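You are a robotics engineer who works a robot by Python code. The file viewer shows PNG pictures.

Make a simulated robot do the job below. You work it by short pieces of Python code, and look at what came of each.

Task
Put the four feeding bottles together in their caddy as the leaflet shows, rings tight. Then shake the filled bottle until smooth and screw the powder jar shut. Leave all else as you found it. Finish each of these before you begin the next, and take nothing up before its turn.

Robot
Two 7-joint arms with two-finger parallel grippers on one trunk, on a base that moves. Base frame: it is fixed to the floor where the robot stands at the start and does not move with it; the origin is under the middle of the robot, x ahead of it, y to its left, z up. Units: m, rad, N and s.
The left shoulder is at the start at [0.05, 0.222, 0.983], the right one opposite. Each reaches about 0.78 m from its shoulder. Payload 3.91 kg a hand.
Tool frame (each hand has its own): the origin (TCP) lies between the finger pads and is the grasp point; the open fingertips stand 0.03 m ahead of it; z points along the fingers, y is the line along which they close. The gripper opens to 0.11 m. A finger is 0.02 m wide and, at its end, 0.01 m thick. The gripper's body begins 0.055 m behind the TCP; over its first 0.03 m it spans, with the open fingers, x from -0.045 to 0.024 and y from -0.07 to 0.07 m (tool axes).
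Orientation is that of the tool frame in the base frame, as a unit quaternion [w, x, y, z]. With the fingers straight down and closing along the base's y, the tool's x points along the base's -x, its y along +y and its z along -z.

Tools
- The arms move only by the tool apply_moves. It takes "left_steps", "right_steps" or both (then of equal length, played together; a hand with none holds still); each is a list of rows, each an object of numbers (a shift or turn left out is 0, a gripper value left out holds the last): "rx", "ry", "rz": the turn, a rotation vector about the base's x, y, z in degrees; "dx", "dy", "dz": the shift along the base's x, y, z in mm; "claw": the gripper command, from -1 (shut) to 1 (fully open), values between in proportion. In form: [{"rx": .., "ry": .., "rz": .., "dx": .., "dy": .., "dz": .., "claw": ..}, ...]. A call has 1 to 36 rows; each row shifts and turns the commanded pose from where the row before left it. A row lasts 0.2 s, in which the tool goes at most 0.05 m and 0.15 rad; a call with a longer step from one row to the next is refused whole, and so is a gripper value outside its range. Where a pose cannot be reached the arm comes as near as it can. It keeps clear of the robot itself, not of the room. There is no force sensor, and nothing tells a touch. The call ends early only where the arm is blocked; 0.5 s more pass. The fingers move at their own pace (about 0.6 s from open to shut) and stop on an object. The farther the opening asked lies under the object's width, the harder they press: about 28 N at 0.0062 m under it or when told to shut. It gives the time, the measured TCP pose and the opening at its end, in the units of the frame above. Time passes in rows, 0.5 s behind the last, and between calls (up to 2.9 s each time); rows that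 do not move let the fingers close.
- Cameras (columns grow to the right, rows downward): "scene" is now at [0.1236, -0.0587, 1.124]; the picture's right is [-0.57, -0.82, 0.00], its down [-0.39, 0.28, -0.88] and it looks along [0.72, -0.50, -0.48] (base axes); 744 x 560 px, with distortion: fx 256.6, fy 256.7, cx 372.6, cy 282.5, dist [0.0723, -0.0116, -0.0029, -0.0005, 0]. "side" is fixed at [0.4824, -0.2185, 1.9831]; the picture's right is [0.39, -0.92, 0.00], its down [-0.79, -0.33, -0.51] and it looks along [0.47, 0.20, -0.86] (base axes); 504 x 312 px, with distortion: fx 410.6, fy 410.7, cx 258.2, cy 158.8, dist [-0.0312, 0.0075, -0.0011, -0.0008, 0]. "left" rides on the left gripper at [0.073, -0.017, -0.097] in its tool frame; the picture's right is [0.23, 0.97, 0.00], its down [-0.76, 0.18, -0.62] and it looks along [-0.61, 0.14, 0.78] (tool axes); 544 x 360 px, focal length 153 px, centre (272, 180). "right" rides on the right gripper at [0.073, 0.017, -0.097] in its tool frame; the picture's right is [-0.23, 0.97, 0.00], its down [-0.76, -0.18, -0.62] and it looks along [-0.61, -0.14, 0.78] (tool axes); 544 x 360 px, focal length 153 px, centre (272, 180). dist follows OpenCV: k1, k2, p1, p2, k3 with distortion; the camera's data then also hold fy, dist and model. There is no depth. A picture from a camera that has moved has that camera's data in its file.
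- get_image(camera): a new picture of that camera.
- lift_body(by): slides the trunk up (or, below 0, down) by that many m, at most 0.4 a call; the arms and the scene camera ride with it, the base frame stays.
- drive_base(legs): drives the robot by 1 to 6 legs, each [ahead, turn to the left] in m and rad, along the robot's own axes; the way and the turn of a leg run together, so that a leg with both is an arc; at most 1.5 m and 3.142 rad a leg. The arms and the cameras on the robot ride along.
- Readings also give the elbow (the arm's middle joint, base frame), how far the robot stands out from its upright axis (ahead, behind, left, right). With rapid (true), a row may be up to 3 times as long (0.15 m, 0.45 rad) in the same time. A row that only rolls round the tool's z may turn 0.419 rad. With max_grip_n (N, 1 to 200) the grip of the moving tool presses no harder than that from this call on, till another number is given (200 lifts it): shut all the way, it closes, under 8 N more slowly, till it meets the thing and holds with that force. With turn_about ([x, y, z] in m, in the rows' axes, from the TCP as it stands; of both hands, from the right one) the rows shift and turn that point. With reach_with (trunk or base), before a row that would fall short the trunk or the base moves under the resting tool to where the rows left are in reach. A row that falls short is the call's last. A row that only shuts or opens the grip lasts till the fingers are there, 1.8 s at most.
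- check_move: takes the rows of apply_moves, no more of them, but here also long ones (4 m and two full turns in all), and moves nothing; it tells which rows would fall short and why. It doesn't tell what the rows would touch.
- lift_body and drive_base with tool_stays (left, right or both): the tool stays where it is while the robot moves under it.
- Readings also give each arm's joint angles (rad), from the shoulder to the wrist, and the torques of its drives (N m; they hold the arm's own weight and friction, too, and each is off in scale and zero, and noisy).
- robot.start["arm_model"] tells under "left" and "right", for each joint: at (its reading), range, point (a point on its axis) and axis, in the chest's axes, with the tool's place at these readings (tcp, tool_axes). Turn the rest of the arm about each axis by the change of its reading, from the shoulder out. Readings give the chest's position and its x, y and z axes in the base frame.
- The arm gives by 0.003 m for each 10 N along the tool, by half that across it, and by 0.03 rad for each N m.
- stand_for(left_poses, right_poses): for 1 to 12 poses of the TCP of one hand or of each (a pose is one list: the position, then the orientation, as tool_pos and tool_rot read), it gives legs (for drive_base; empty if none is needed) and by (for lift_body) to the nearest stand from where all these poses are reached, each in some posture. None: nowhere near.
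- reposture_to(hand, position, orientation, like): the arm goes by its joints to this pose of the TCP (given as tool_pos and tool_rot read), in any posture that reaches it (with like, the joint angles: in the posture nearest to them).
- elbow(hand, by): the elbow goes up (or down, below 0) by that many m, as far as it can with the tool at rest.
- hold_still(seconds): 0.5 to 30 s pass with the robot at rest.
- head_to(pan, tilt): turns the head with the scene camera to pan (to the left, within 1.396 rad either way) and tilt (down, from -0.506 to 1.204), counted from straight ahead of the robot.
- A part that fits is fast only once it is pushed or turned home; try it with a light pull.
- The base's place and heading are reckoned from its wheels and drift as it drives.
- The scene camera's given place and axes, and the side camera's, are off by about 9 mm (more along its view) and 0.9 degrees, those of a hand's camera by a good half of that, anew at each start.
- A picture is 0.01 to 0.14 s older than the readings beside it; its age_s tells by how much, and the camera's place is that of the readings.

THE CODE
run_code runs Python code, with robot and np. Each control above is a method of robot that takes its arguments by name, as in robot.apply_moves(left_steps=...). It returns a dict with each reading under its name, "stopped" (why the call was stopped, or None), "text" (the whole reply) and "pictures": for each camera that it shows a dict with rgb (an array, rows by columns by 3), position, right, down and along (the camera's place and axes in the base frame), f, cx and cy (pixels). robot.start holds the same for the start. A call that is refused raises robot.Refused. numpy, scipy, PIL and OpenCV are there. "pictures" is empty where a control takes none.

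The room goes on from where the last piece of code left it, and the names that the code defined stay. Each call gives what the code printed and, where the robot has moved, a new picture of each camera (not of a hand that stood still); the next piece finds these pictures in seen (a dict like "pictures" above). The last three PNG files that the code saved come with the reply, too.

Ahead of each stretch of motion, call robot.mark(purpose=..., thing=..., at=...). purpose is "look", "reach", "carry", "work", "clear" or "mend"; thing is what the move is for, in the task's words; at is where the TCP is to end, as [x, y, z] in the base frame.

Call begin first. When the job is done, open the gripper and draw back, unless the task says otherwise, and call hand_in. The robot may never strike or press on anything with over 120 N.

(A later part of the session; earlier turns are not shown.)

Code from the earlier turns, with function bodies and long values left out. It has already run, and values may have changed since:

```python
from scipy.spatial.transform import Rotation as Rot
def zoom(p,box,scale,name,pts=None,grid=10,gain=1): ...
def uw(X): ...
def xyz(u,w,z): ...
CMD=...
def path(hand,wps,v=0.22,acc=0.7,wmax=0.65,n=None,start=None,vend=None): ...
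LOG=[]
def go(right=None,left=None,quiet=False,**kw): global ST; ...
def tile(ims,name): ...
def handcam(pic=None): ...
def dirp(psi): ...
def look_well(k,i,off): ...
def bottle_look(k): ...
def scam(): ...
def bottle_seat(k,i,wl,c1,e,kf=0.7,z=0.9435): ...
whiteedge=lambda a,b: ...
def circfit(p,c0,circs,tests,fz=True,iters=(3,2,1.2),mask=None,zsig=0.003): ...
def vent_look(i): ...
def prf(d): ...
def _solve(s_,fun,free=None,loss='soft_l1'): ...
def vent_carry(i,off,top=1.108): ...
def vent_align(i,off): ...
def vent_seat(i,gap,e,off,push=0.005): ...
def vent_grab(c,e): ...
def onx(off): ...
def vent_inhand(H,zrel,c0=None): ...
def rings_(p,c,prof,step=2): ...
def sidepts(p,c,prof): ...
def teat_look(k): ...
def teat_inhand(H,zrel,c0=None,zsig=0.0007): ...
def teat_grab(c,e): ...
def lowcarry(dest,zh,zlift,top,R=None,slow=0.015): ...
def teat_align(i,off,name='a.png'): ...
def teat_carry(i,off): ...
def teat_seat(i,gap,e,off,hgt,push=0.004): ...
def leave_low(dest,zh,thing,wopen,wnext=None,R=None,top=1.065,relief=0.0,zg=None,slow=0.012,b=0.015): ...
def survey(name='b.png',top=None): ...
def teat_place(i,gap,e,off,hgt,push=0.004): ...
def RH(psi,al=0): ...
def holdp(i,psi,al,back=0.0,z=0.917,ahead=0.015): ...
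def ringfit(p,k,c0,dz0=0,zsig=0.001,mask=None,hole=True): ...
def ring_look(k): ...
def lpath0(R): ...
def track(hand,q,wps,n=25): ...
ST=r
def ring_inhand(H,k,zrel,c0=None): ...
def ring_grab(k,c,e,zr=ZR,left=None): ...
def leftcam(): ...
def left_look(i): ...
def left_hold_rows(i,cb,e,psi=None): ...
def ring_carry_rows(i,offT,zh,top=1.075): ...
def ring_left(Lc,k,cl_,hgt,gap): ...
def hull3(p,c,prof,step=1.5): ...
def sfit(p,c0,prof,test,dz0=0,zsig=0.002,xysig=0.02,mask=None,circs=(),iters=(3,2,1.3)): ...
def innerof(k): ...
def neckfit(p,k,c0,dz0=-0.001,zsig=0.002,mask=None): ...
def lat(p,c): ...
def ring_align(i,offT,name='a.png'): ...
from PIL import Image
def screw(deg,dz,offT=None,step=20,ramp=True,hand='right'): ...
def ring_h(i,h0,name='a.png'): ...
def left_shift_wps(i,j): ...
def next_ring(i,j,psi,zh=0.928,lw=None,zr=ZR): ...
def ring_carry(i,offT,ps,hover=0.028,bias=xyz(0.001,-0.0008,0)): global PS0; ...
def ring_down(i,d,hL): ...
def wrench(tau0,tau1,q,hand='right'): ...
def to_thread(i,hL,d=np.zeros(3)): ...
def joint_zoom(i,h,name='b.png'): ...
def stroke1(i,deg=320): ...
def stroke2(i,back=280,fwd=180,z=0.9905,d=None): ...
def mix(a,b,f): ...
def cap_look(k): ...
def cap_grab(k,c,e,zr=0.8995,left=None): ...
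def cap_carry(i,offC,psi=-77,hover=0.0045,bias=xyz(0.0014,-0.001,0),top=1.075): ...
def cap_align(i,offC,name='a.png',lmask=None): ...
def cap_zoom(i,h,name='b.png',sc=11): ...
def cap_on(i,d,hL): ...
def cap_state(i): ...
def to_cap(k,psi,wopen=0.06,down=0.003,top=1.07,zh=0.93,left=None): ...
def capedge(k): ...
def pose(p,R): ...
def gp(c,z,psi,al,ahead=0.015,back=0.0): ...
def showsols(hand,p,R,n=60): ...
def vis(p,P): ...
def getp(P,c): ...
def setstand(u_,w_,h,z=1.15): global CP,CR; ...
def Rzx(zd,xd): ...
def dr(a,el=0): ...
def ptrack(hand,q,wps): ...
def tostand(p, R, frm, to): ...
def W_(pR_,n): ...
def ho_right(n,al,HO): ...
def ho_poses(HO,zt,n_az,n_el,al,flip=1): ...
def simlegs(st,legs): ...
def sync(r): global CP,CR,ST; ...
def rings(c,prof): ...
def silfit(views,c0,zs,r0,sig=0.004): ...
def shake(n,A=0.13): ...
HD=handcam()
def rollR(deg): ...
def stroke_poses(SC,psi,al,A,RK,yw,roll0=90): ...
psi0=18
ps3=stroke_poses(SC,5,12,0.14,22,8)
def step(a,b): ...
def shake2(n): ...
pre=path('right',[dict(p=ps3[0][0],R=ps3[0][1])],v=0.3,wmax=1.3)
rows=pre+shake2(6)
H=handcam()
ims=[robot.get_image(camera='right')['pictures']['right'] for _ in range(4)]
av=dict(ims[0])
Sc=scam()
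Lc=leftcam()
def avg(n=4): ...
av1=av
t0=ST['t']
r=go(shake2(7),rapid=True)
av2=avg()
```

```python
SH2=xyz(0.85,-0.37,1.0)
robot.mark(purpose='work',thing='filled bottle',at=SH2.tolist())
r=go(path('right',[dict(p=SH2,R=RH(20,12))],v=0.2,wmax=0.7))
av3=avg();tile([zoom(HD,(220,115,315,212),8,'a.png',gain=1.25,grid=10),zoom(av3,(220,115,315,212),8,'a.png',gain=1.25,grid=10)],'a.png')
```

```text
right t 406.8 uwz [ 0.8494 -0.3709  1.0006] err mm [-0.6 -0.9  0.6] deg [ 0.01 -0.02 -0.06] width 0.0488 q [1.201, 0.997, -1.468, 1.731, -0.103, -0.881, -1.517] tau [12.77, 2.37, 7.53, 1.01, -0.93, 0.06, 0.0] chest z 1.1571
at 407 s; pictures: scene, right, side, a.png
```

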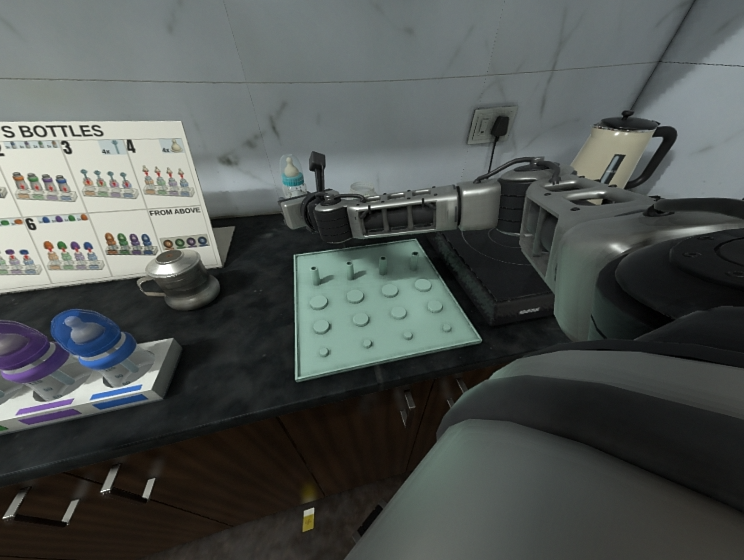

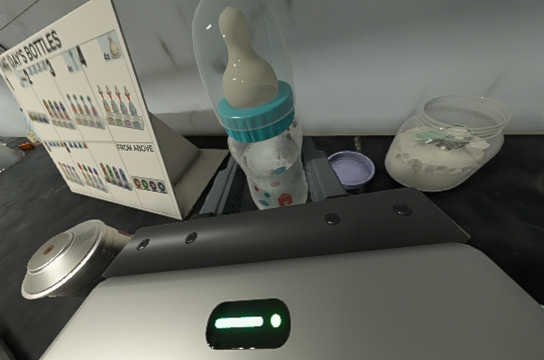

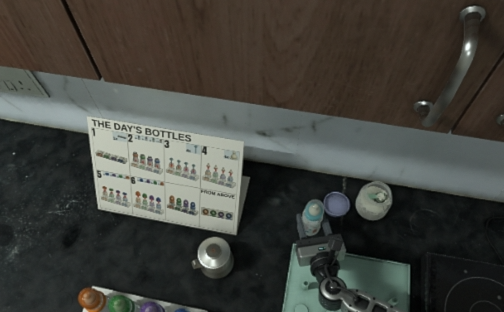

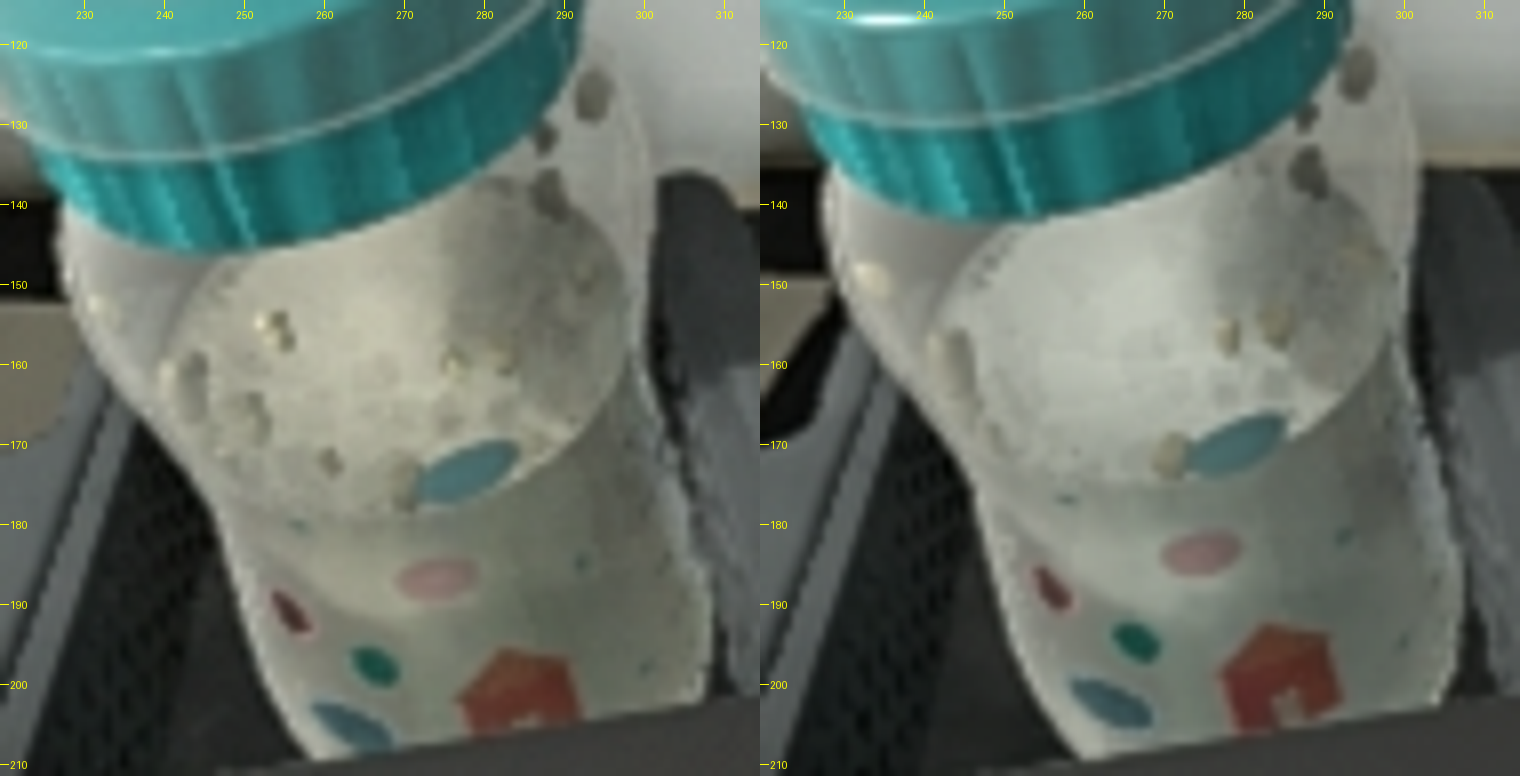

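```python
import inspect
print(CMD['right'][0], uw(CMD['right'][0]), CMD['right'][2])
print(ps3)
```

```text
[ 0.9069 -0.1921  1.    ] [ 0.85 -0.37  1.  ] -1.0
[(array([ 0.7989, -0.1293,  1.1   ]), Rotation.from_matrix(array([[ 0.5661,  0.1557,  0.8095],
                            [-0.7384, -0.3407,  0.582 ],
                            [ 0.3664, -0.9272, -0.0779]]))), (array([ 0.868 , -0.2511,  1.1   ]), Rotation.from_matrix(array([[ 0.4782,  0.    ,  0.8783],
                            [-0.8783, -0.    ,  0.4782],
                            [ 0.    , -1.    ,  0.    ]]))), (array([ 0.937 , -0.3728,  1.1   ]), Rotation.from_matrix(array([[ 0.3407, -0.0558,  0.9385],
                            [-0.8658,  0.3704,  0.3363],
                            [-0.3664, -0.9272,  0.0779]])))]
at 407 s; pictures: none, as the robot has not moved
```

```python
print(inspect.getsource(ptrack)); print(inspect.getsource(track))
print(psi0)
for l in LOG[-8:]: print(l[0],l[1],uw(l[4]),l[6],l[7])
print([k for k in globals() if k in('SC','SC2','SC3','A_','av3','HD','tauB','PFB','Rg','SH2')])
print(uw(ps3[1][0]))
```

```text
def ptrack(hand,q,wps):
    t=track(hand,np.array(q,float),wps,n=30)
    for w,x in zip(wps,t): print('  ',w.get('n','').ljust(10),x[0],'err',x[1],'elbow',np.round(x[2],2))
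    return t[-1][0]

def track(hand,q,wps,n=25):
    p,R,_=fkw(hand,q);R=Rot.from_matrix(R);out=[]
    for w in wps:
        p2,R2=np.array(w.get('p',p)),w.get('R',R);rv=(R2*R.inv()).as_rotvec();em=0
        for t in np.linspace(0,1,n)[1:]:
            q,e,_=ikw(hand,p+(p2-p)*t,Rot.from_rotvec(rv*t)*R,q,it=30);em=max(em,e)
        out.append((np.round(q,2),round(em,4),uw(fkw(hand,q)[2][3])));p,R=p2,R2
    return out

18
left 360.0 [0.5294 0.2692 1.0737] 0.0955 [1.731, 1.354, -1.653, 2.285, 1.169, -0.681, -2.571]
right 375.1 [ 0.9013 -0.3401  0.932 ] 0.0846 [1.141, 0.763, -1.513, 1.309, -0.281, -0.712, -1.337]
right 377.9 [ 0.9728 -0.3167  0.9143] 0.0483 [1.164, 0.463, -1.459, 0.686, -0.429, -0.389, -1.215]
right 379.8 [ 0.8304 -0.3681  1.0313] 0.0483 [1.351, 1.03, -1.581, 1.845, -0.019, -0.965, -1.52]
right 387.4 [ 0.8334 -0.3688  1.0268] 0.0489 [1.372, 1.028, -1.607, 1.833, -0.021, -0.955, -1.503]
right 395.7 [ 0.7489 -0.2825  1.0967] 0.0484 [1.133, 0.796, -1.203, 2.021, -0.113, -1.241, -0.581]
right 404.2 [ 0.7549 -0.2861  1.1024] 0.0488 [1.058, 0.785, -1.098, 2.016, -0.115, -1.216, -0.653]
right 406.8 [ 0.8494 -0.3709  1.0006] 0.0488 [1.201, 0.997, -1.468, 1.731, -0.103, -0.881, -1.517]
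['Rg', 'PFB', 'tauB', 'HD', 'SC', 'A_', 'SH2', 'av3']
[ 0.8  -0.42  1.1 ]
at 407 s; pictures: none, as the robot has not moved
```

```python
SCn=xyz(0.78,-0.40,1.10)
q0=np.array(ST['right_joint angles'])
for A,RK,yw in [(0.14,22,8),(0.14,0,0),(0.148,0,8),(0.148,8,8),(0.148,-8,8),(0.074,0,0),(0.074,0,4),(0.074,10,4),(0.074,-10,4)]:
    ps=stroke_poses(SCn,18,0,A,RK,yw)
    t=track('right',q0,[dict(p=p,R=R) for p,R in ps]+[dict(p=p,R=R) for p,R in ps[::-1][1:]],n=15)
    qs=np.array([x[0] for x in t])
    print(A,RK,yw,'half steps',np.round(np.diff(qs[:3],axis=0),2).tolist(),'elb',[round(float(x[2][2]),2) for x in t[:3]],'err',max(x[1] for x in t))
```

```text
0.14 22 8 half steps [[-0.2, 0.37, 0.22, 0.1, 0.05, 0.13, 0.46], [-0.22, 0.36, 0.15, -0.07, -0.01, 0.19, 0.66]] elb [1.04, 1.06, 1.13] err 0.0002
0.14 0 0 half steps [[-0.15, 0.49, 0.15, 0.14, 0.14, 0.28, 0.15], [-0.17, 0.46, 0.06, -0.1, -0.09, 0.4, 0.44]] elb [1.02, 1.06, 1.15] err 0.0
0.148 0 8 half steps [[-0.14, 0.42, 0.14, 0.12, 0.07, 0.12, 0.15], [-0.15, 0.4, 0.07, -0.08, -0.02, 0.22, 0.33]] elb [1.02, 1.06, 1.14] err 0.0002
0.148 8 8 half steps [[-0.17, 0.41, 0.18, 0.12, 0.07, 0.13, 0.26], [-0.17, 0.4, 0.09, -0.08, -0.02, 0.22, 0.46]] elb [1.03, 1.06, 1.13] err 0.0002
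0.148 -8 8 half steps [[-0.11, 0.44, 0.11, 0.12, 0.08, 0.11, 0.05], [-0.13, 0.4, 0.04, -0.08, -0.02, 0.22, 0.19]] elb [1.01, 1.06, 1.14] err 0.0002
0.074 0 0 half steps [[-0.07, 0.27, 0.07, 0.04, 0.06, 0.17, 0.11], [-0.09, 0.25, 0.04, -0.02, 0.0, 0.22, 0.17]] elb [1.04, 1.07, 1.11] err 0.0001
0.074 0 4 half steps [[-0.06, 0.22, 0.06, 0.03, 0.03, 0.08, 0.09], [-0.07, 0.2, 0.05, -0.01, 0.01, 0.11, 0.14]] elb [1.04, 1.07, 1.1] err 0.0001
0.074 10 4 half steps [[-0.11, 0.2, 0.11, 0.03, 0.02, 0.08, 0.24], [-0.1, 0.2, 0.08, -0.01, 0.01, 0.11, 0.3]] elb [1.05, 1.07, 1.1] err 0.0001
0.074 -10 4 half steps [[-0.03, 0.23, 0.01, 0.03, 0.03, 0.07, -0.04], [-0.03, 0.22, 0.0, -0.01, 0.01, 0.11, -0.03]] elb [1.03, 1.07, 1.1] err 0.0
at 407 s; pictures: none, as the robot has not moved
```

```python
ps3=stroke_poses(xyz(0.79,-0.41,1.11),18,0,0.148,5,9)
t=track('right',q0,[dict(p=p,R=R) for p,R in ps3],n=15);print(np.round(np.diff([x[0] for x in t],axis=0),2))
pre=path('right',[dict(p=ps3[0][0],R=ps3[0][1])],v=0.3,wmax=1.3);print(len(pre))
robot.mark(purpose='work',thing='filled bottle (shake until smooth)',at=[float(x) for x in ps3[0][0]])
t0=ST['t']
r=go(pre+shake2(6),rapid=True)
r=go(shake2(6),rapid=True)
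a=avg();zoom(a,(170,70,370,250),5,'a.png',gain=1.25)
```

```text
[[-0.16  0.4   0.15  0.09  0.06  0.11  0.23]
 [-0.15  0.37  0.07 -0.09 -0.02  0.2   0.39]]
8
right t 415.4 uwz [ 0.7458 -0.2681  1.1031] err mm [ 1.5  1.2 -6.9] deg [-0.13 -0.15 -0.06] width 0.0489 q [0.916, 0.698, -0.967, 2.0, -0.251, -1.14, -0.44] tau [12.58, 2.48, 6.53, 2.98, -0.91, 0.6, -0.01] chest z 1.158
right t 422.1 uwz [ 0.742  -0.2689  1.1159] err mm [-2.2  0.3  5.9] deg [ 0.07 -0.3  -0.23] width 0.0489 q [0.901, 0.677, -0.913, 2.021, -0.234, -1.161, -0.492] tau [12.72, 2.06, 6.32, 3.15, -0.88, 0.65, -0.02] chest z 1.1564
at 422 s; pictures: scene, right, side, a.png
```

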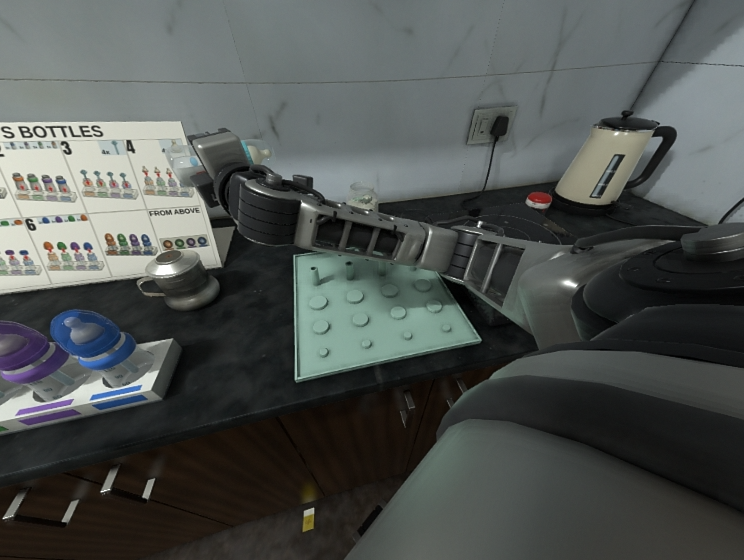

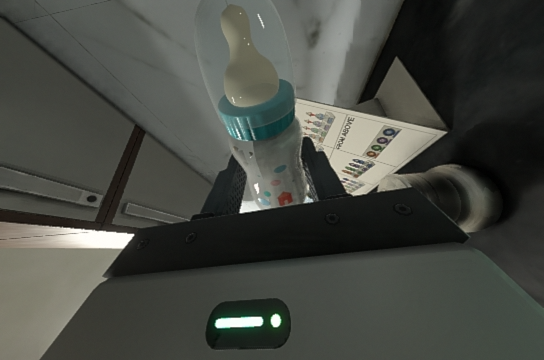

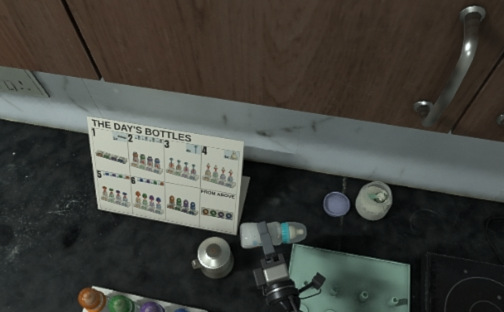

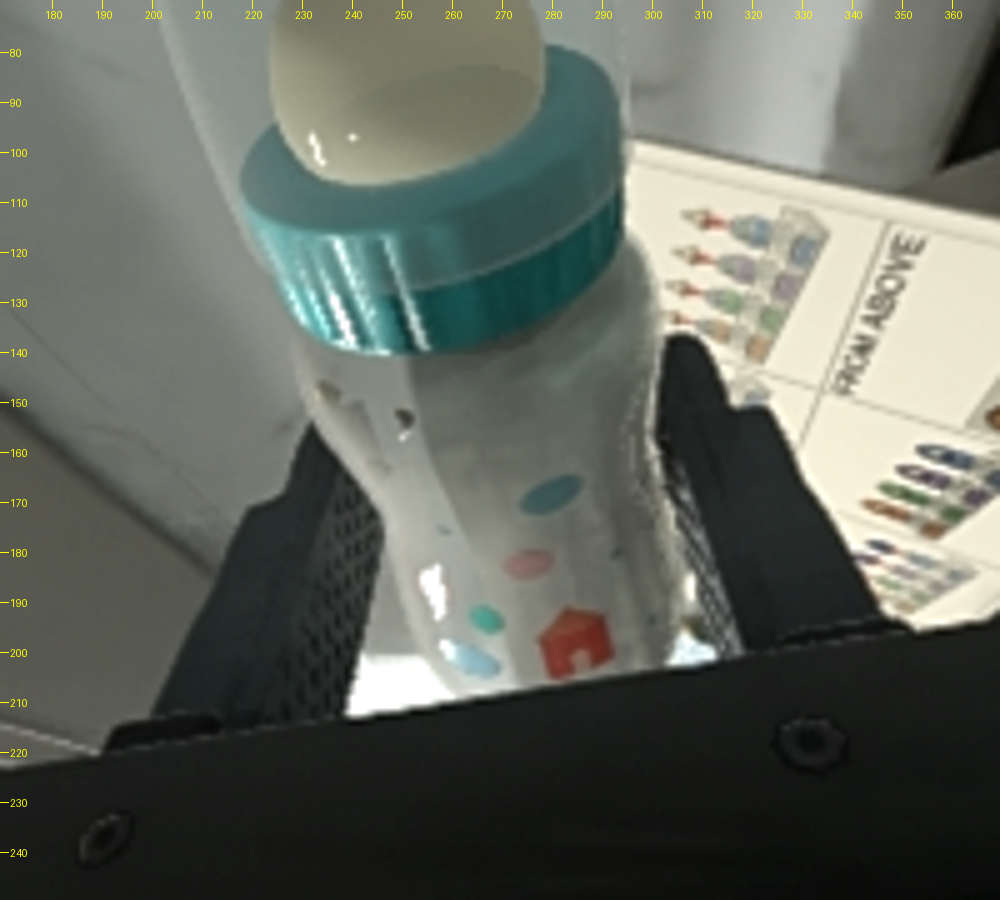

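```python
av4=a
ims=[zoom(p,(210,100,320,215),6,'t.png',gain=1.25) for p in (HD,av3,av4)]
Wd=sum(i.width for i in ims);im=Image.new('RGB',(Wd,ims[0].height));x=0
for i in ims: im.paste(i,(x,0));x+=i.width
im.save('a.png')
```

```text
at 422 s; pictures: t.png, a.png
```

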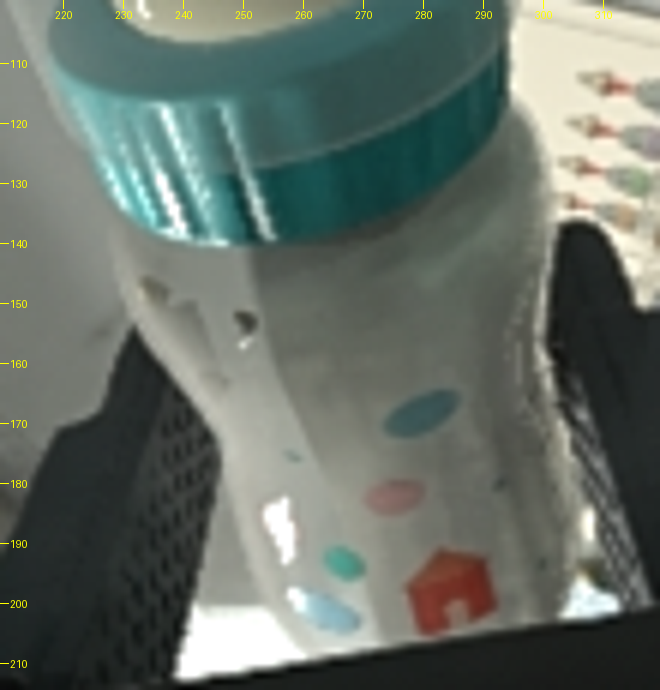

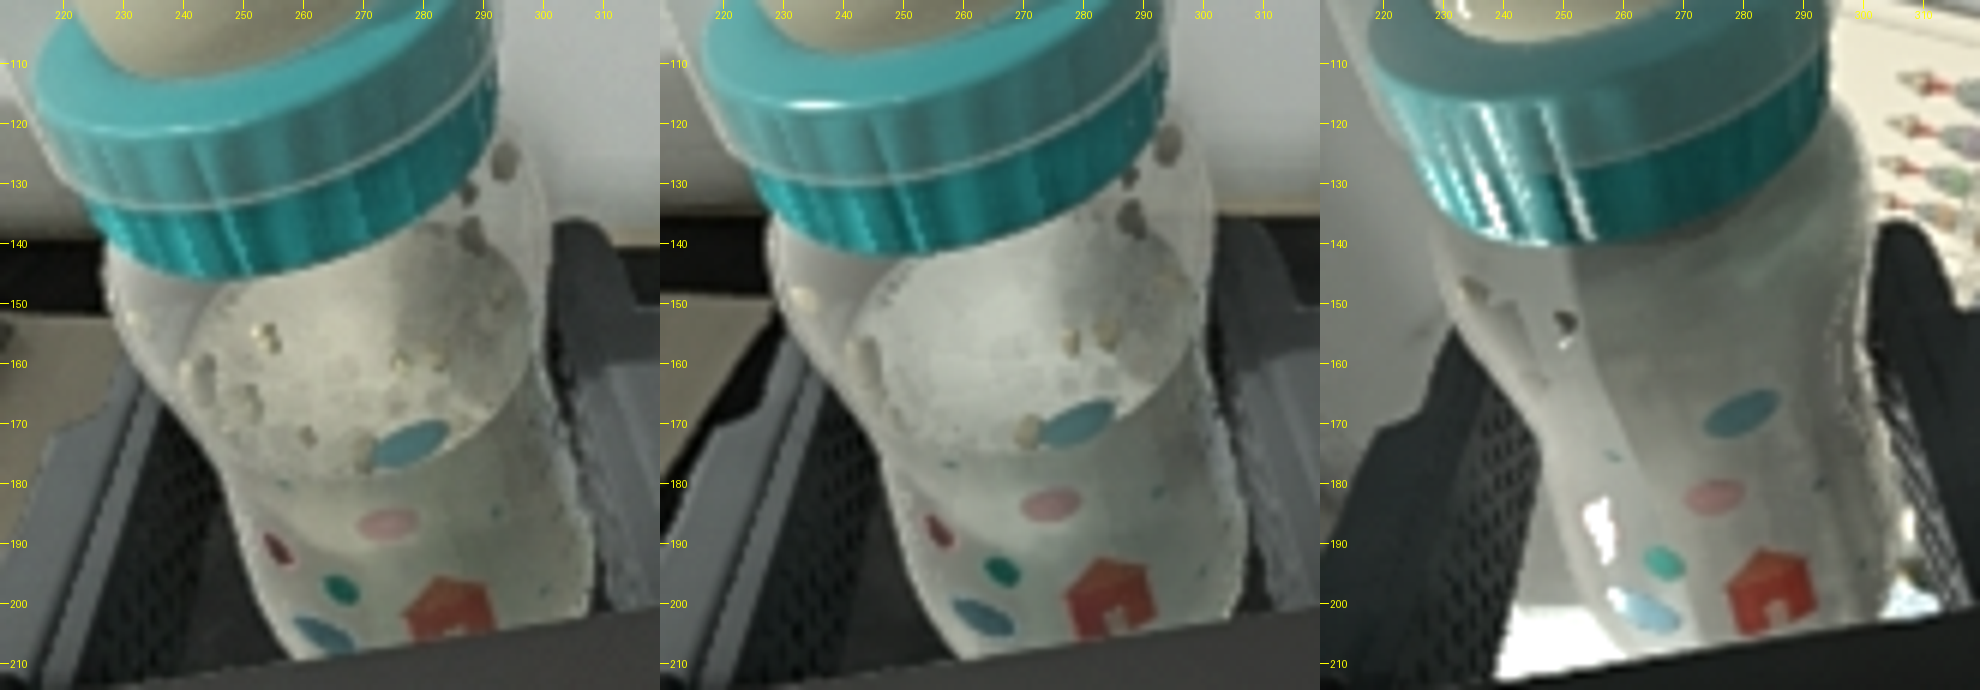

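```python
r=go(shake2(6),rapid=True)
r=go(shake2(6),rapid=True)
av5=avg()
def cmp(ps,box=(210,100,320,215),s=6,gain=1.25):
    ims=[zoom(p,box,s,'/tmp/t.jpg',gain=gain) for p in ps]
    im=Image.new('RGB',(sum(i.width for i in ims),ims[0].height));x=0
    for i in ims: im.paste(i,(x,0));x+=i.width
    im.save('a.png')
cmp([av4,av5],s=8)
```

```text
right t 429.4 uwz [ 0.7379 -0.2687  1.1064] err mm [-6.4  0.5 -3.6] deg [ 0.29 -0.27 -0.08] width 0.0489 q [0.826, 0.646, -0.859, 2.032, -0.272, -1.147, -0.531] tau [12.42, 2.16, 5.87, 3.25, -1.02, 0.59, -0.02] chest z 1.1568
right t 436.9 uwz [ 0.7501 -0.2756  1.1135] err mm [ 5.8 -6.3  3.5] deg [0.12 0.07 0.26] width 0.0492 q [0.815, 0.646, -0.791, 2.014, -0.222, -1.107, -0.586] tau [12.49, 2.69, 6.11, 3.44, -0.86, 0.82, -0.02] chest z 1.1561
at 437 s; pictures: scene, right, side, a.png
```

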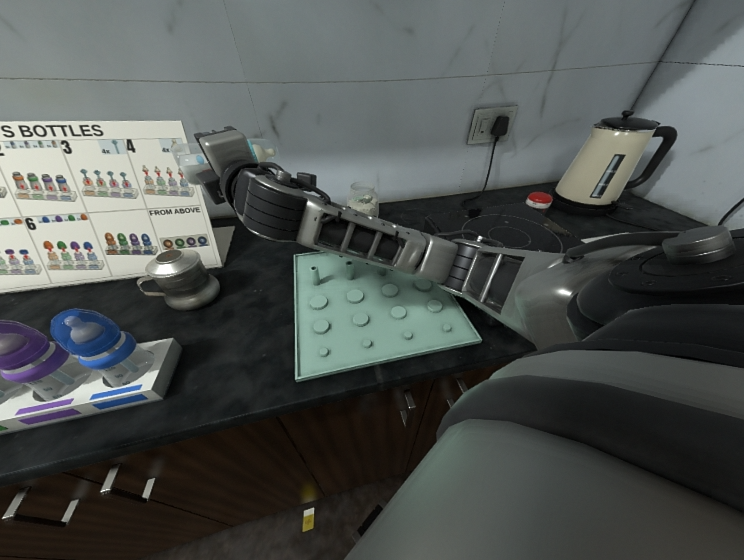

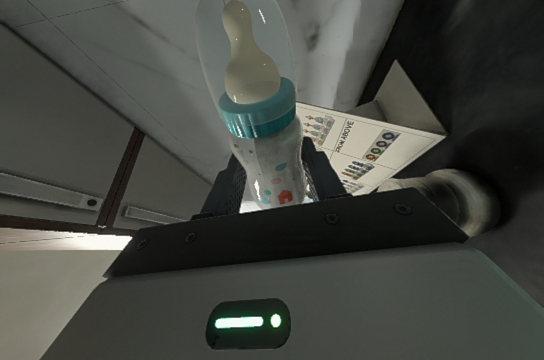

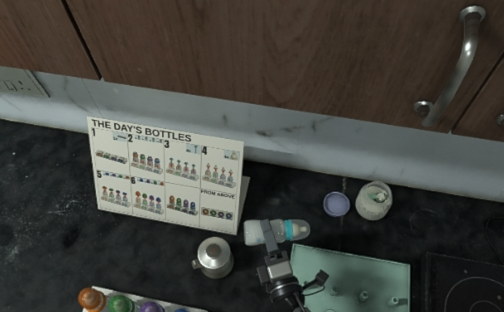

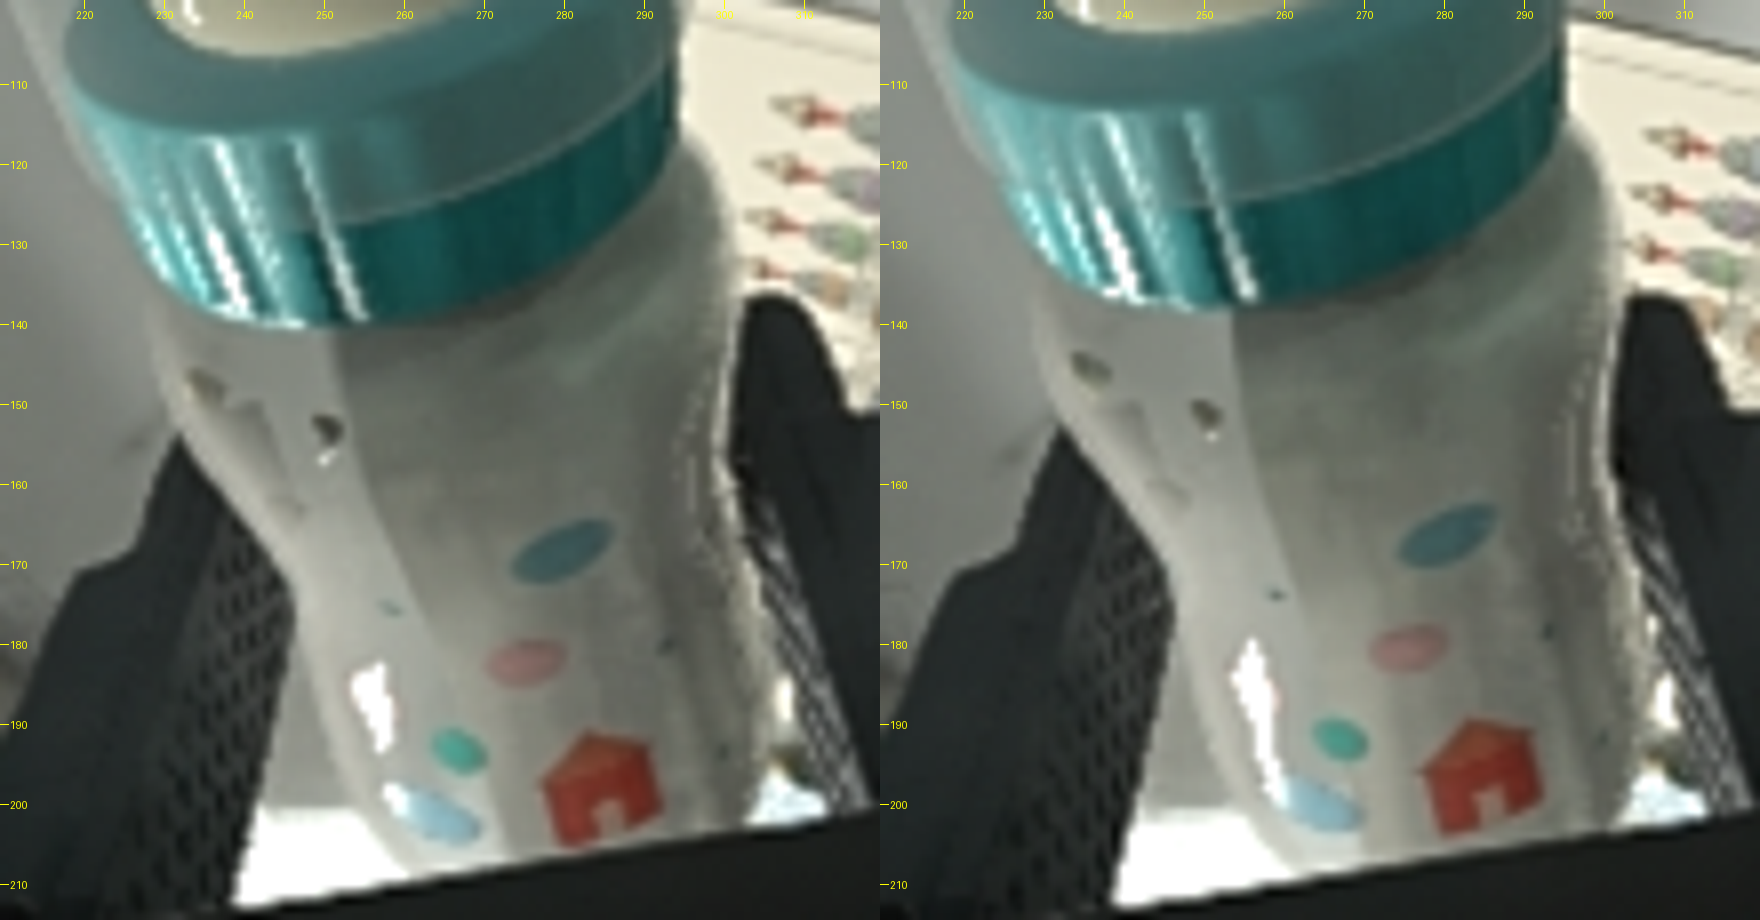

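```python
def mc(p,box): 
    a=p['rgb'][box[1]:box[3],box[0]:box[2]].reshape(-1,3).astype(float).mean(0);return np.round(a,1),np.round(a/a[1],3)
for n,p,dy in (('av4',av4,0),('av5',av5,-2)):
    print(n,'milk',mc(p,(260,146+dy,275,162+dy)),mc(p,(284,172+dy,291,186+dy)),'teat',mc(p,(240,80,260,95)),'body',mc(p,(330,280,400,330)))
for n,p,dy in (('HD',HD,0),('av3',av3,-3)):
    print(n,'milk',mc(p,(260,150+dy,272,165+dy)),mc(p,(284,178+dy,291,186+dy)),'teat',mc(p,(240,80,260,95)),'body',mc(p,(330,280,400,330)))
sc=[robot.get_image(camera='scene')['pictures']['scene'] for _ in range(4)];s_=dict(sc[0]);s_['rgb']=np.mean([i['rgb'].astype(float) for i in sc],0).astype(np.uint8)
zoom(s_,(160,115,290,205),8,'b.png')
sc=[robot.get_image(camera='side')['pictures']['side'] for _ in range(6)];s_=dict(sc[0]);s_['rgb']=np.mean([i['rgb'].astype(float) for i in sc],0).astype(np.uint8)
zoom(s_,(235,205,325,260),12,'c.png')
a=avg(10);zoom(a,(222,125,312,212),12,'a.png',gain=1.5)
```

```text
av4 milk (array([76.7, 80.9, 73.3]), array([0.949, 1.   , 0.906])) (array([81.4, 83.4, 76.9]), array([0.976, 1.   , 0.922])) teat (array([96.5, 97.1, 81.4]), array([0.994, 1.   , 0.839])) body (array([71. , 75.4, 68.9]), array([0.942, 1.   , 0.913]))
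av5 milk (array([80.2, 85.1, 76.6]), array([0.943, 1.   , 0.9  ])) (array([83.5, 85.5, 78.1]), array([0.977, 1.   , 0.913])) teat (array([99.3, 99.9, 84.2]), array([0.994, 1.   , 0.843])) body (array([71. , 75.3, 68.8]), array([0.943, 1.   , 0.914]))
HD milk (array([150.2, 149.6, 133.7]), array([1.004, 1.   , 0.894])) (array([80.9, 85.4, 74.5]), array([0.947, 1.   , 0.873])) teat (array([117.5, 117.8,  99.2]), array([0.997, 1.   , 0.842])) body (array([95.3, 96.6, 88.4]), array([0.986, 1.   , 0.915]))
av3 milk (array([149.5, 153.7, 143.9]), array([0.973, 1.   , 0.936])) (array([76.5, 82.5, 75.8]), array([0.927, 1.   , 0.918])) teat (array([115.8, 116.2,  98.1]), array([0.997, 1.   , 0.844])) body (array([93.7, 95.1, 87. ]), array([0.985, 1.   , 0.915]))
at 437 s; pictures: b.png, c.png, a.png
```

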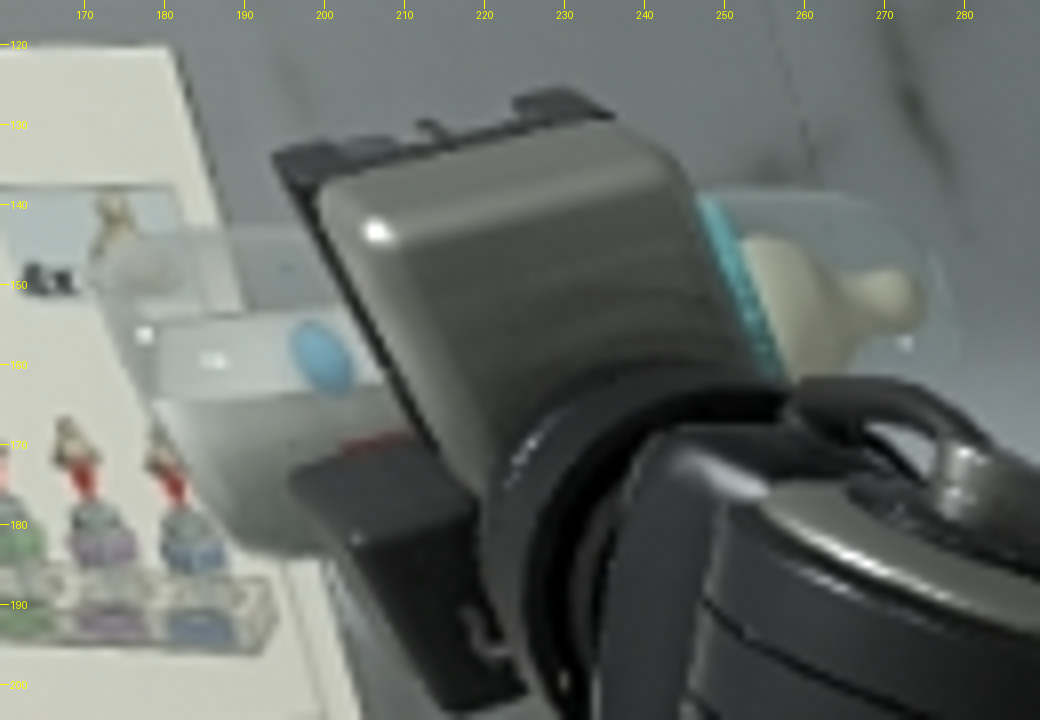

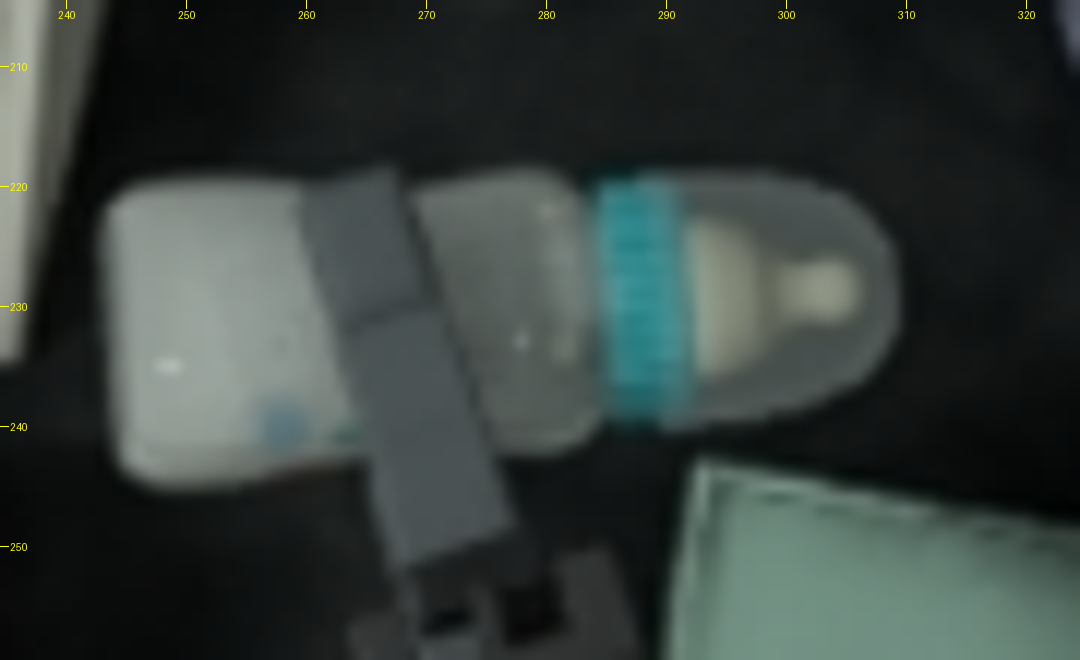

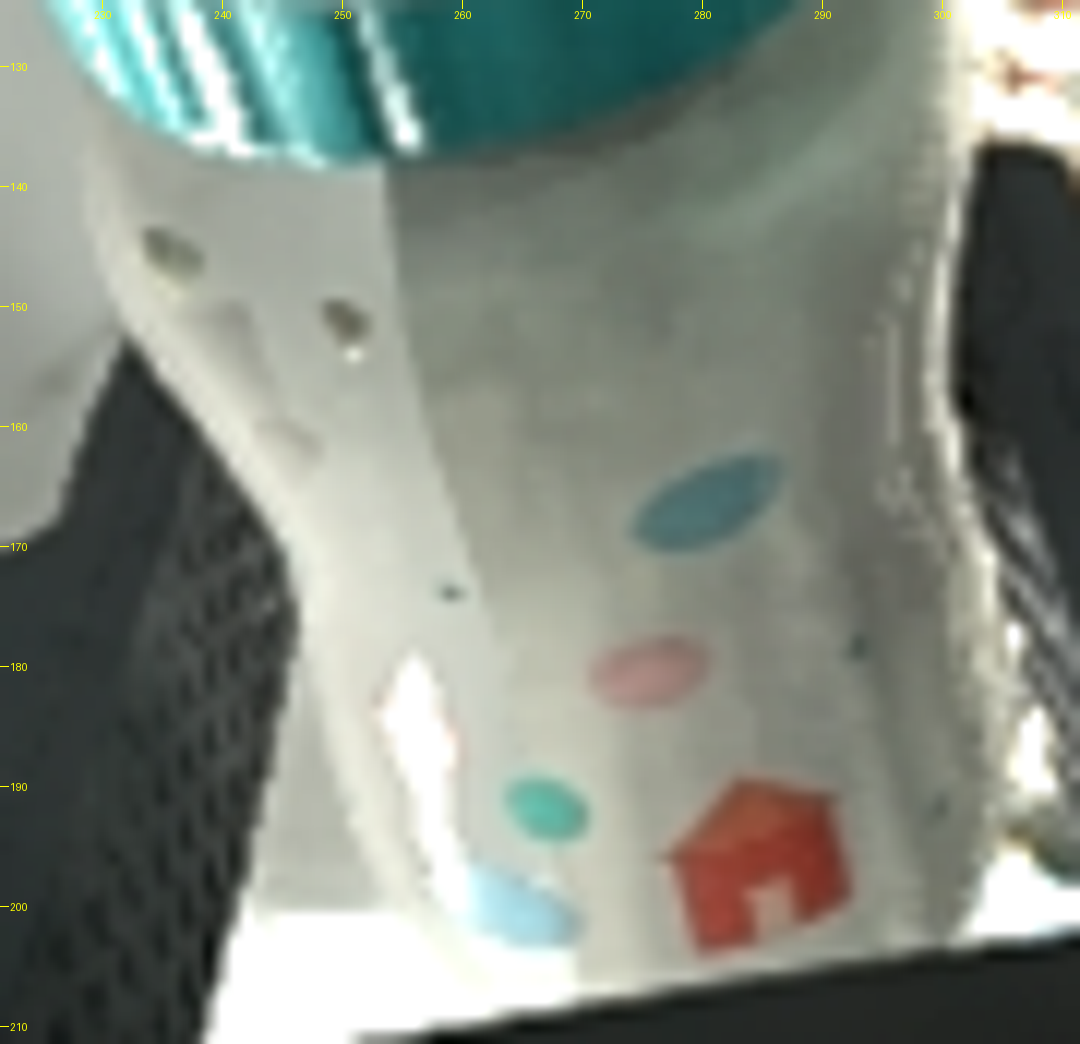

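```python
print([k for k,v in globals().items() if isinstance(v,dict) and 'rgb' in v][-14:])
P_=xyz(0.79,-0.36,1.07)
robot.mark(purpose='look',thing='filled bottle (lumps left?)',at=[float(x) for x in P_])
r=go(path('right',[dict(p=P_,R=RH(20,12))],v=0.3,wmax=1.3),rapid=True)
av6=avg(6);cmp([HD,av3,av6])
print('av6 milk',mc(av6,(261,145,273,160)),mc(av6,(284,172,291,180)),'teat',mc(av6,(240,80,260,95)))
```

```text
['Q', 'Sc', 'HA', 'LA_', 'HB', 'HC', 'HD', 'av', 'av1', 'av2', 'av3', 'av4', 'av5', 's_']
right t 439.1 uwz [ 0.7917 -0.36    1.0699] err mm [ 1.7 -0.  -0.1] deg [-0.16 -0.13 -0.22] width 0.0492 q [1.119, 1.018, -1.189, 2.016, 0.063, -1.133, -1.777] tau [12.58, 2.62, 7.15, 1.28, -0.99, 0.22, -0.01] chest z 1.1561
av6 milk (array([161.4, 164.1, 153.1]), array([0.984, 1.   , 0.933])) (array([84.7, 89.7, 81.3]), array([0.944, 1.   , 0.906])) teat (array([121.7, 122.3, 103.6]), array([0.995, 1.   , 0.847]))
at 439 s; pictures: scene, right, side, a.png
```

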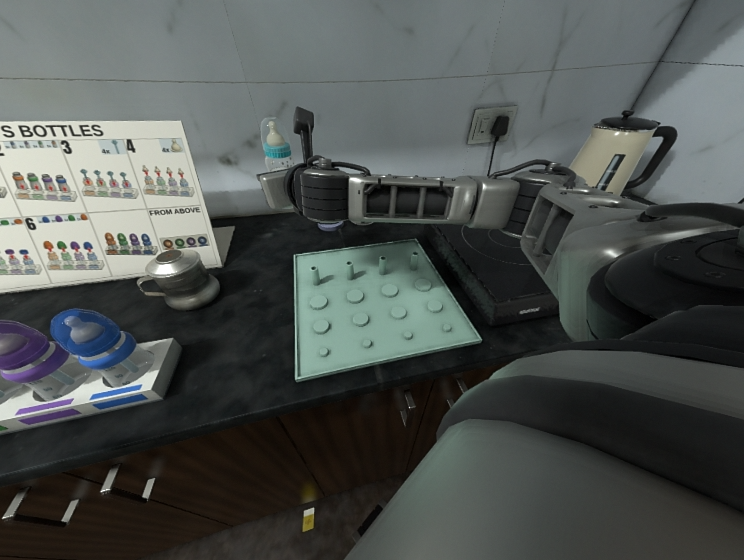

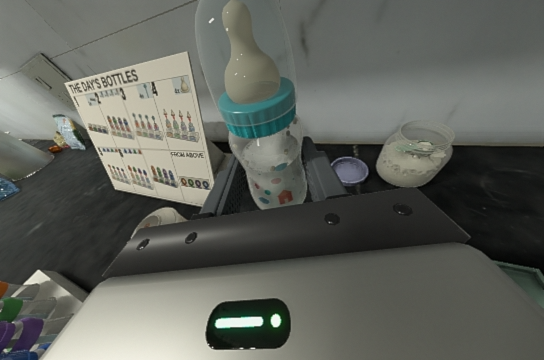

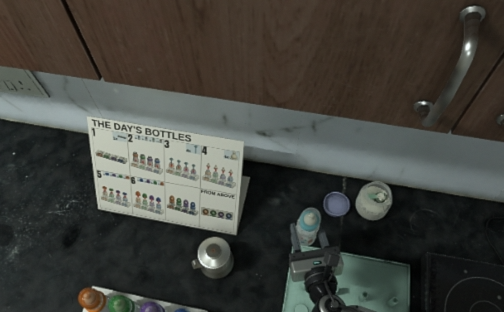

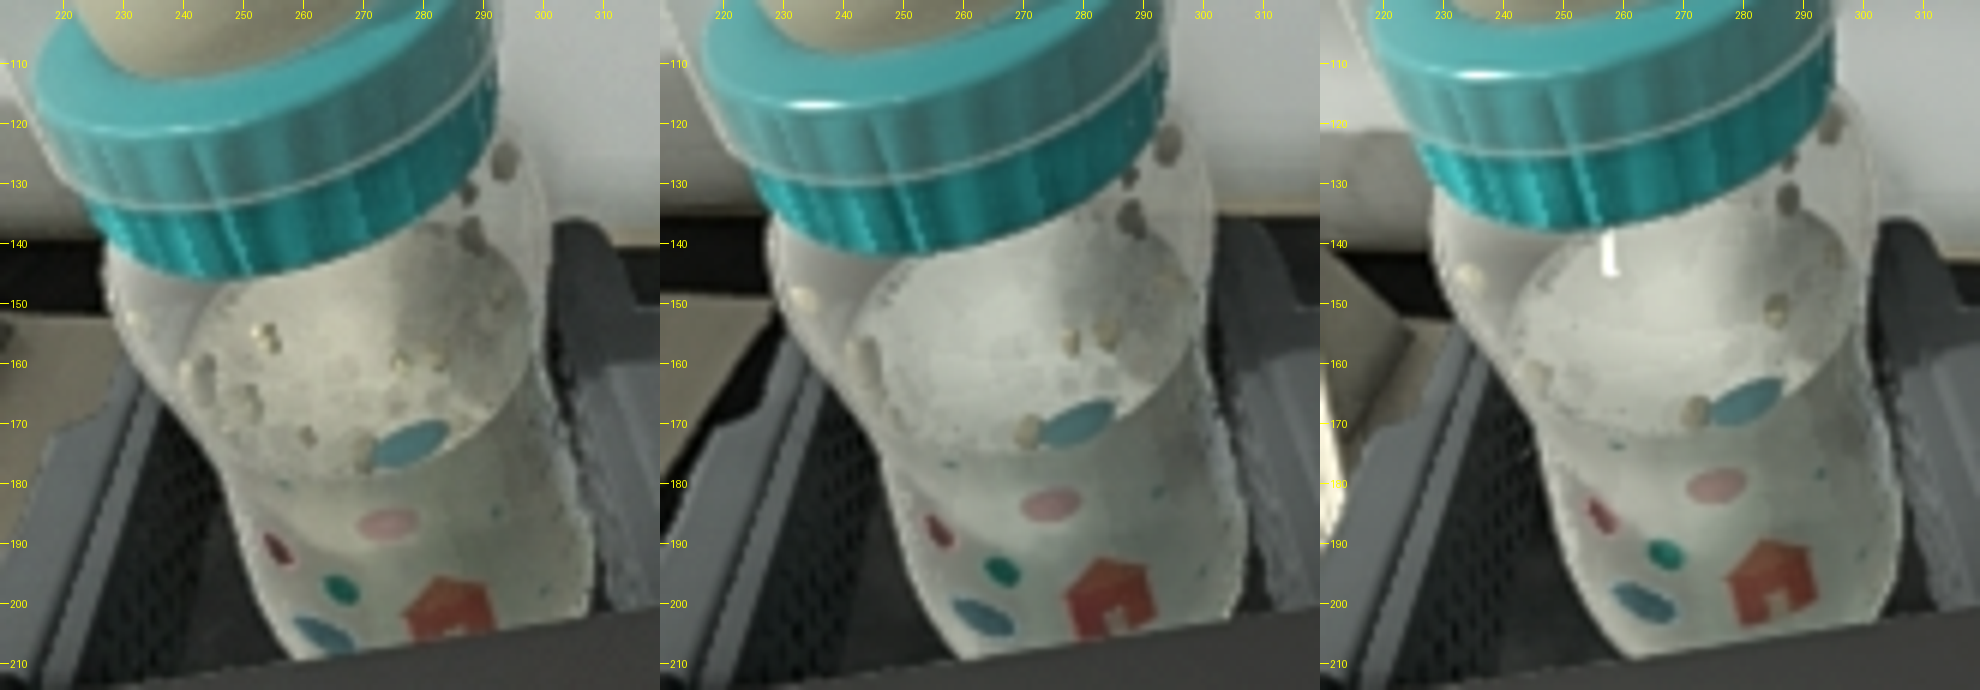

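```python
cmp([av,av1,av2],s=6)
q0=np.array(ST['right_joint angles'])
def stroke_n(SC,psi,al,N,dl,drk,dyw,dirz=-72,dv=0,roll0=90):
    out=[]
    for k in range(N+1):
        s=k-N/2
        a=dr(psi-dyw*s,-al);R=Rot.from_rotvec(a*np.radians(roll0+drk*s))*RH(psi-dyw*s,al)
        out.append((SC+dr(dirz)*dl*s+np.array([0,0,dv*s]),R))
    return out
print(dr(0,10),RH(0,10).as_matrix()[:,2]@np.array([0,0,1]))
for args in [dict(N=3,dl=0.11,drk=24,dyw=7),dict(N=3,dl=0.11,drk=24,dyw=7,dv=-0.04),dict(N=3,dl=0.11,drk=24,dyw=7,dv=0.04),dict(N=4,dl=0.08,drk=24,dyw=6),dict(N=4,dl=0.08,drk=24,dyw=6,dv=0.03),dict(N=4,dl=0.0,drk=24,dyw=0)]:
  for psi,al in ((18,0),(5,0),(18,-12)):
    ps=stroke_n(xyz(0.80,-0.43,1.13),psi,al,**args)
    t=track('right',q0,[dict(p=p,R=R) for p,R in ps],n=12)
    qs=np.array([x[0] for x in t]);d=np.diff(qs,axis=0)
    print(args,psi,al,'max',np.round(np.abs(d).max(0),2),'q7',np.round(d[:,6],2),'elb',[round(float(x[2][2]),2) for x in t],'q6',qs[:,5].round(2))
```

```text
[0.9648 0.1975 0.1736] -0.17364817766693036
{'N': 3, 'dl': 0.11, 'drk': 24, 'dyw': 7} 18 0 max [0.47 0.23 0.49 0.12 0.06 0.18 0.49] q7 [0.41 0.49 0.45] elb [1.03, 1.03, 1.06, 1.08] q6 [-1.13 -1.05 -0.91 -0.73]
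{'N': 3, 'dl': 0.11, 'drk': 24, 'dyw': 7} 5 0 max [0.29 0.22 0.35 0.1  0.07 0.16 0.43] q7 [0.38 0.43 0.43] elb [1.03, 1.02, 1.03, 1.04] q6 [-1.41 -1.34 -1.22 -1.06]
{'N': 3, 'dl': 0.11, 'drk': 24, 'dyw': 7} 18 -12 max [0.35 0.22 0.44 0.12 0.03 0.17 0.53] q7 [0.44 0.53 0.45] elb [1.01, 1.02, 1.04, 1.04] q6 [-1.   -0.92 -0.81 -0.64]
{'N': 3, 'dl': 0.11, 'drk': 24, 'dyw': 7, 'dv': -0.04} 18 0 max [0.43 0.24 0.43 0.16 0.08 0.22 0.56] q7 [0.45 0.56 0.44] elb [1.06, 1.04, 1.04, 1.02] q6 [-1.2  -1.08 -0.88 -0.66]
{'N': 3, 'dl': 0.11, 'drk': 24, 'dyw': 7, 'dv': -0.04} 5 0 max [0.37 0.23 0.32 0.14 0.07 0.21 0.53] q7 [0.43 0.53 0.53] elb [1.06, 1.03, 1.02, 1.02] q6 [-1.47 -1.37 -1.2  -0.99]
{'N': 3, 'dl': 0.11, 'drk': 24, 'dyw': 7, 'dv': -0.04} 18 -12 max [0.4  0.21 0.39 0.17 0.14 0.25 0.59] q7 [0.5  0.59 0.47] elb [1.04, 1.02, 1.02, 0.98] q6 [-1.06 -0.93 -0.77 -0.52]
{'N': 3, 'dl': 0.11, 'drk': 24, 'dyw': 7, 'dv': 0.04} 18 0 max [0.43 0.26 0.47 0.14 0.19 0.16 0.49] q7 [0.34 0.41 0.49] elb [1.01, 1.03, 1.07, 1.13] q6 [-1.05 -1.02 -0.93 -0.77]
{'N': 3, 'dl': 0.11, 'drk': 24, 'dyw': 7, 'dv': 0.04} 5 0 max [0.15 0.21 0.33 0.13 0.18 0.12 0.34] q7 [0.31 0.34 0.31] elb [1.0, 1.01, 1.03, 1.05] q6 [-1.34 -1.32 -1.25 -1.13]
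{'N': 3, 'dl': 0.11, 'drk': 24, 'dyw': 7, 'dv': 0.04} 18 -12 max [0.37 0.24 0.46 0.13 0.16 0.13 0.48] q7 [0.37 0.44 0.48] elb [0.99, 1.01, 1.05, 1.1] q6 [-0.95 -0.92 -0.84 -0.71]
{'N': 4, 'dl': 0.08, 'drk': 24, 'dyw': 6} 18 0 max [0.27 0.15 0.35 0.09 0.05 0.1  0.44] q7 [0.38 0.43 0.44 0.32] elb [1.05, 1.04, 1.05, 1.06, 1.04] q6 [-1.09 -1.05 -0.98 -0.89 -0.79]
{'N': 4, 'dl': 0.08, 'drk': 24, 'dyw': 6} 5 0 max [0.2  0.14 0.29 0.09 0.03 0.11 0.4 ] q7 [0.36 0.39 0.4  0.34] elb [1.04, 1.03, 1.02, 1.02, 1.01] q6 [-1.39 -1.35 -1.29 -1.2  -1.09]
{'N': 4, 'dl': 0.08, 'drk': 24, 'dyw': 6} 18 -12 max [0.25 0.14 0.33 0.09 0.04 0.13 0.46] q7 [0.41 0.44 0.46 0.33] elb [1.02, 1.02, 1.03, 1.03, 1.02] q6 [-0.98 -0.94 -0.87 -0.79 -0.66]
{'N': 4, 'dl': 0.08, 'drk': 24, 'dyw': 6, 'dv': 0.03} 18 0 max [0.21 0.16 0.33 0.1  0.14 0.07 0.38] q7 [0.34 0.37 0.38 0.32] elb [1.02, 1.03, 1.05, 1.07, 1.09] q6 [-1.02 -1.02 -0.99 -0.93 -0.86]
{'N': 4, 'dl': 0.08, 'drk': 24, 'dyw': 6, 'dv': 0.03} 5 0 max [0.11 0.14 0.27 0.1  0.11 0.06 0.34] q7 [0.31 0.34 0.32 0.26] elb [1.01, 1.02, 1.02, 1.03, 1.03] q6 [-1.32 -1.32 -1.29 -1.24 -1.18]
{'N': 4, 'dl': 0.08, 'drk': 24, 'dyw': 6, 'dv': 0.03} 18 -12 max [0.22 0.16 0.34 0.11 0.13 0.09 0.41] q7 [0.35 0.39 0.41 0.34] elb [1.0, 1.01, 1.03, 1.06, 1.07] q6 [-0.93 -0.92 -0.89 -0.83 -0.74]
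{'N': 4, 'dl': 0.0, 'drk': 24, 'dyw': 0} 18 0 max [0.1  0.08 0.14 0.   0.01 0.01 0.37] q7 [0.37 0.36 0.35 0.31] elb [1.1, 1.09, 1.07, 1.06, 1.03] q6 [-1.   -1.   -0.99 -0.99 -0.98]
{'N': 4, 'dl': 0.0, 'drk': 24, 'dyw': 0} 5 0 max [0.09 0.09 0.13 0.   0.03 0.03 0.36] q7 [0.36 0.35 0.33 0.31] elb [1.08, 1.06, 1.04, 1.02, 1.0] q6 [-1.33 -1.32 -1.31 -1.29 -1.26]
{'N': 4, 'dl': 0.0, 'drk': 24, 'dyw': 0} 18 -12 max [0.09 0.07 0.13 0.   0.01 0.04 0.37] q7 [0.37 0.37 0.34 0.32] elb [1.08, 1.07, 1.06, 1.04, 1.02] q6 [-0.97 -0.95 -0.93 -0.9  -0.86]
at 439 s; pictures: a.png
```

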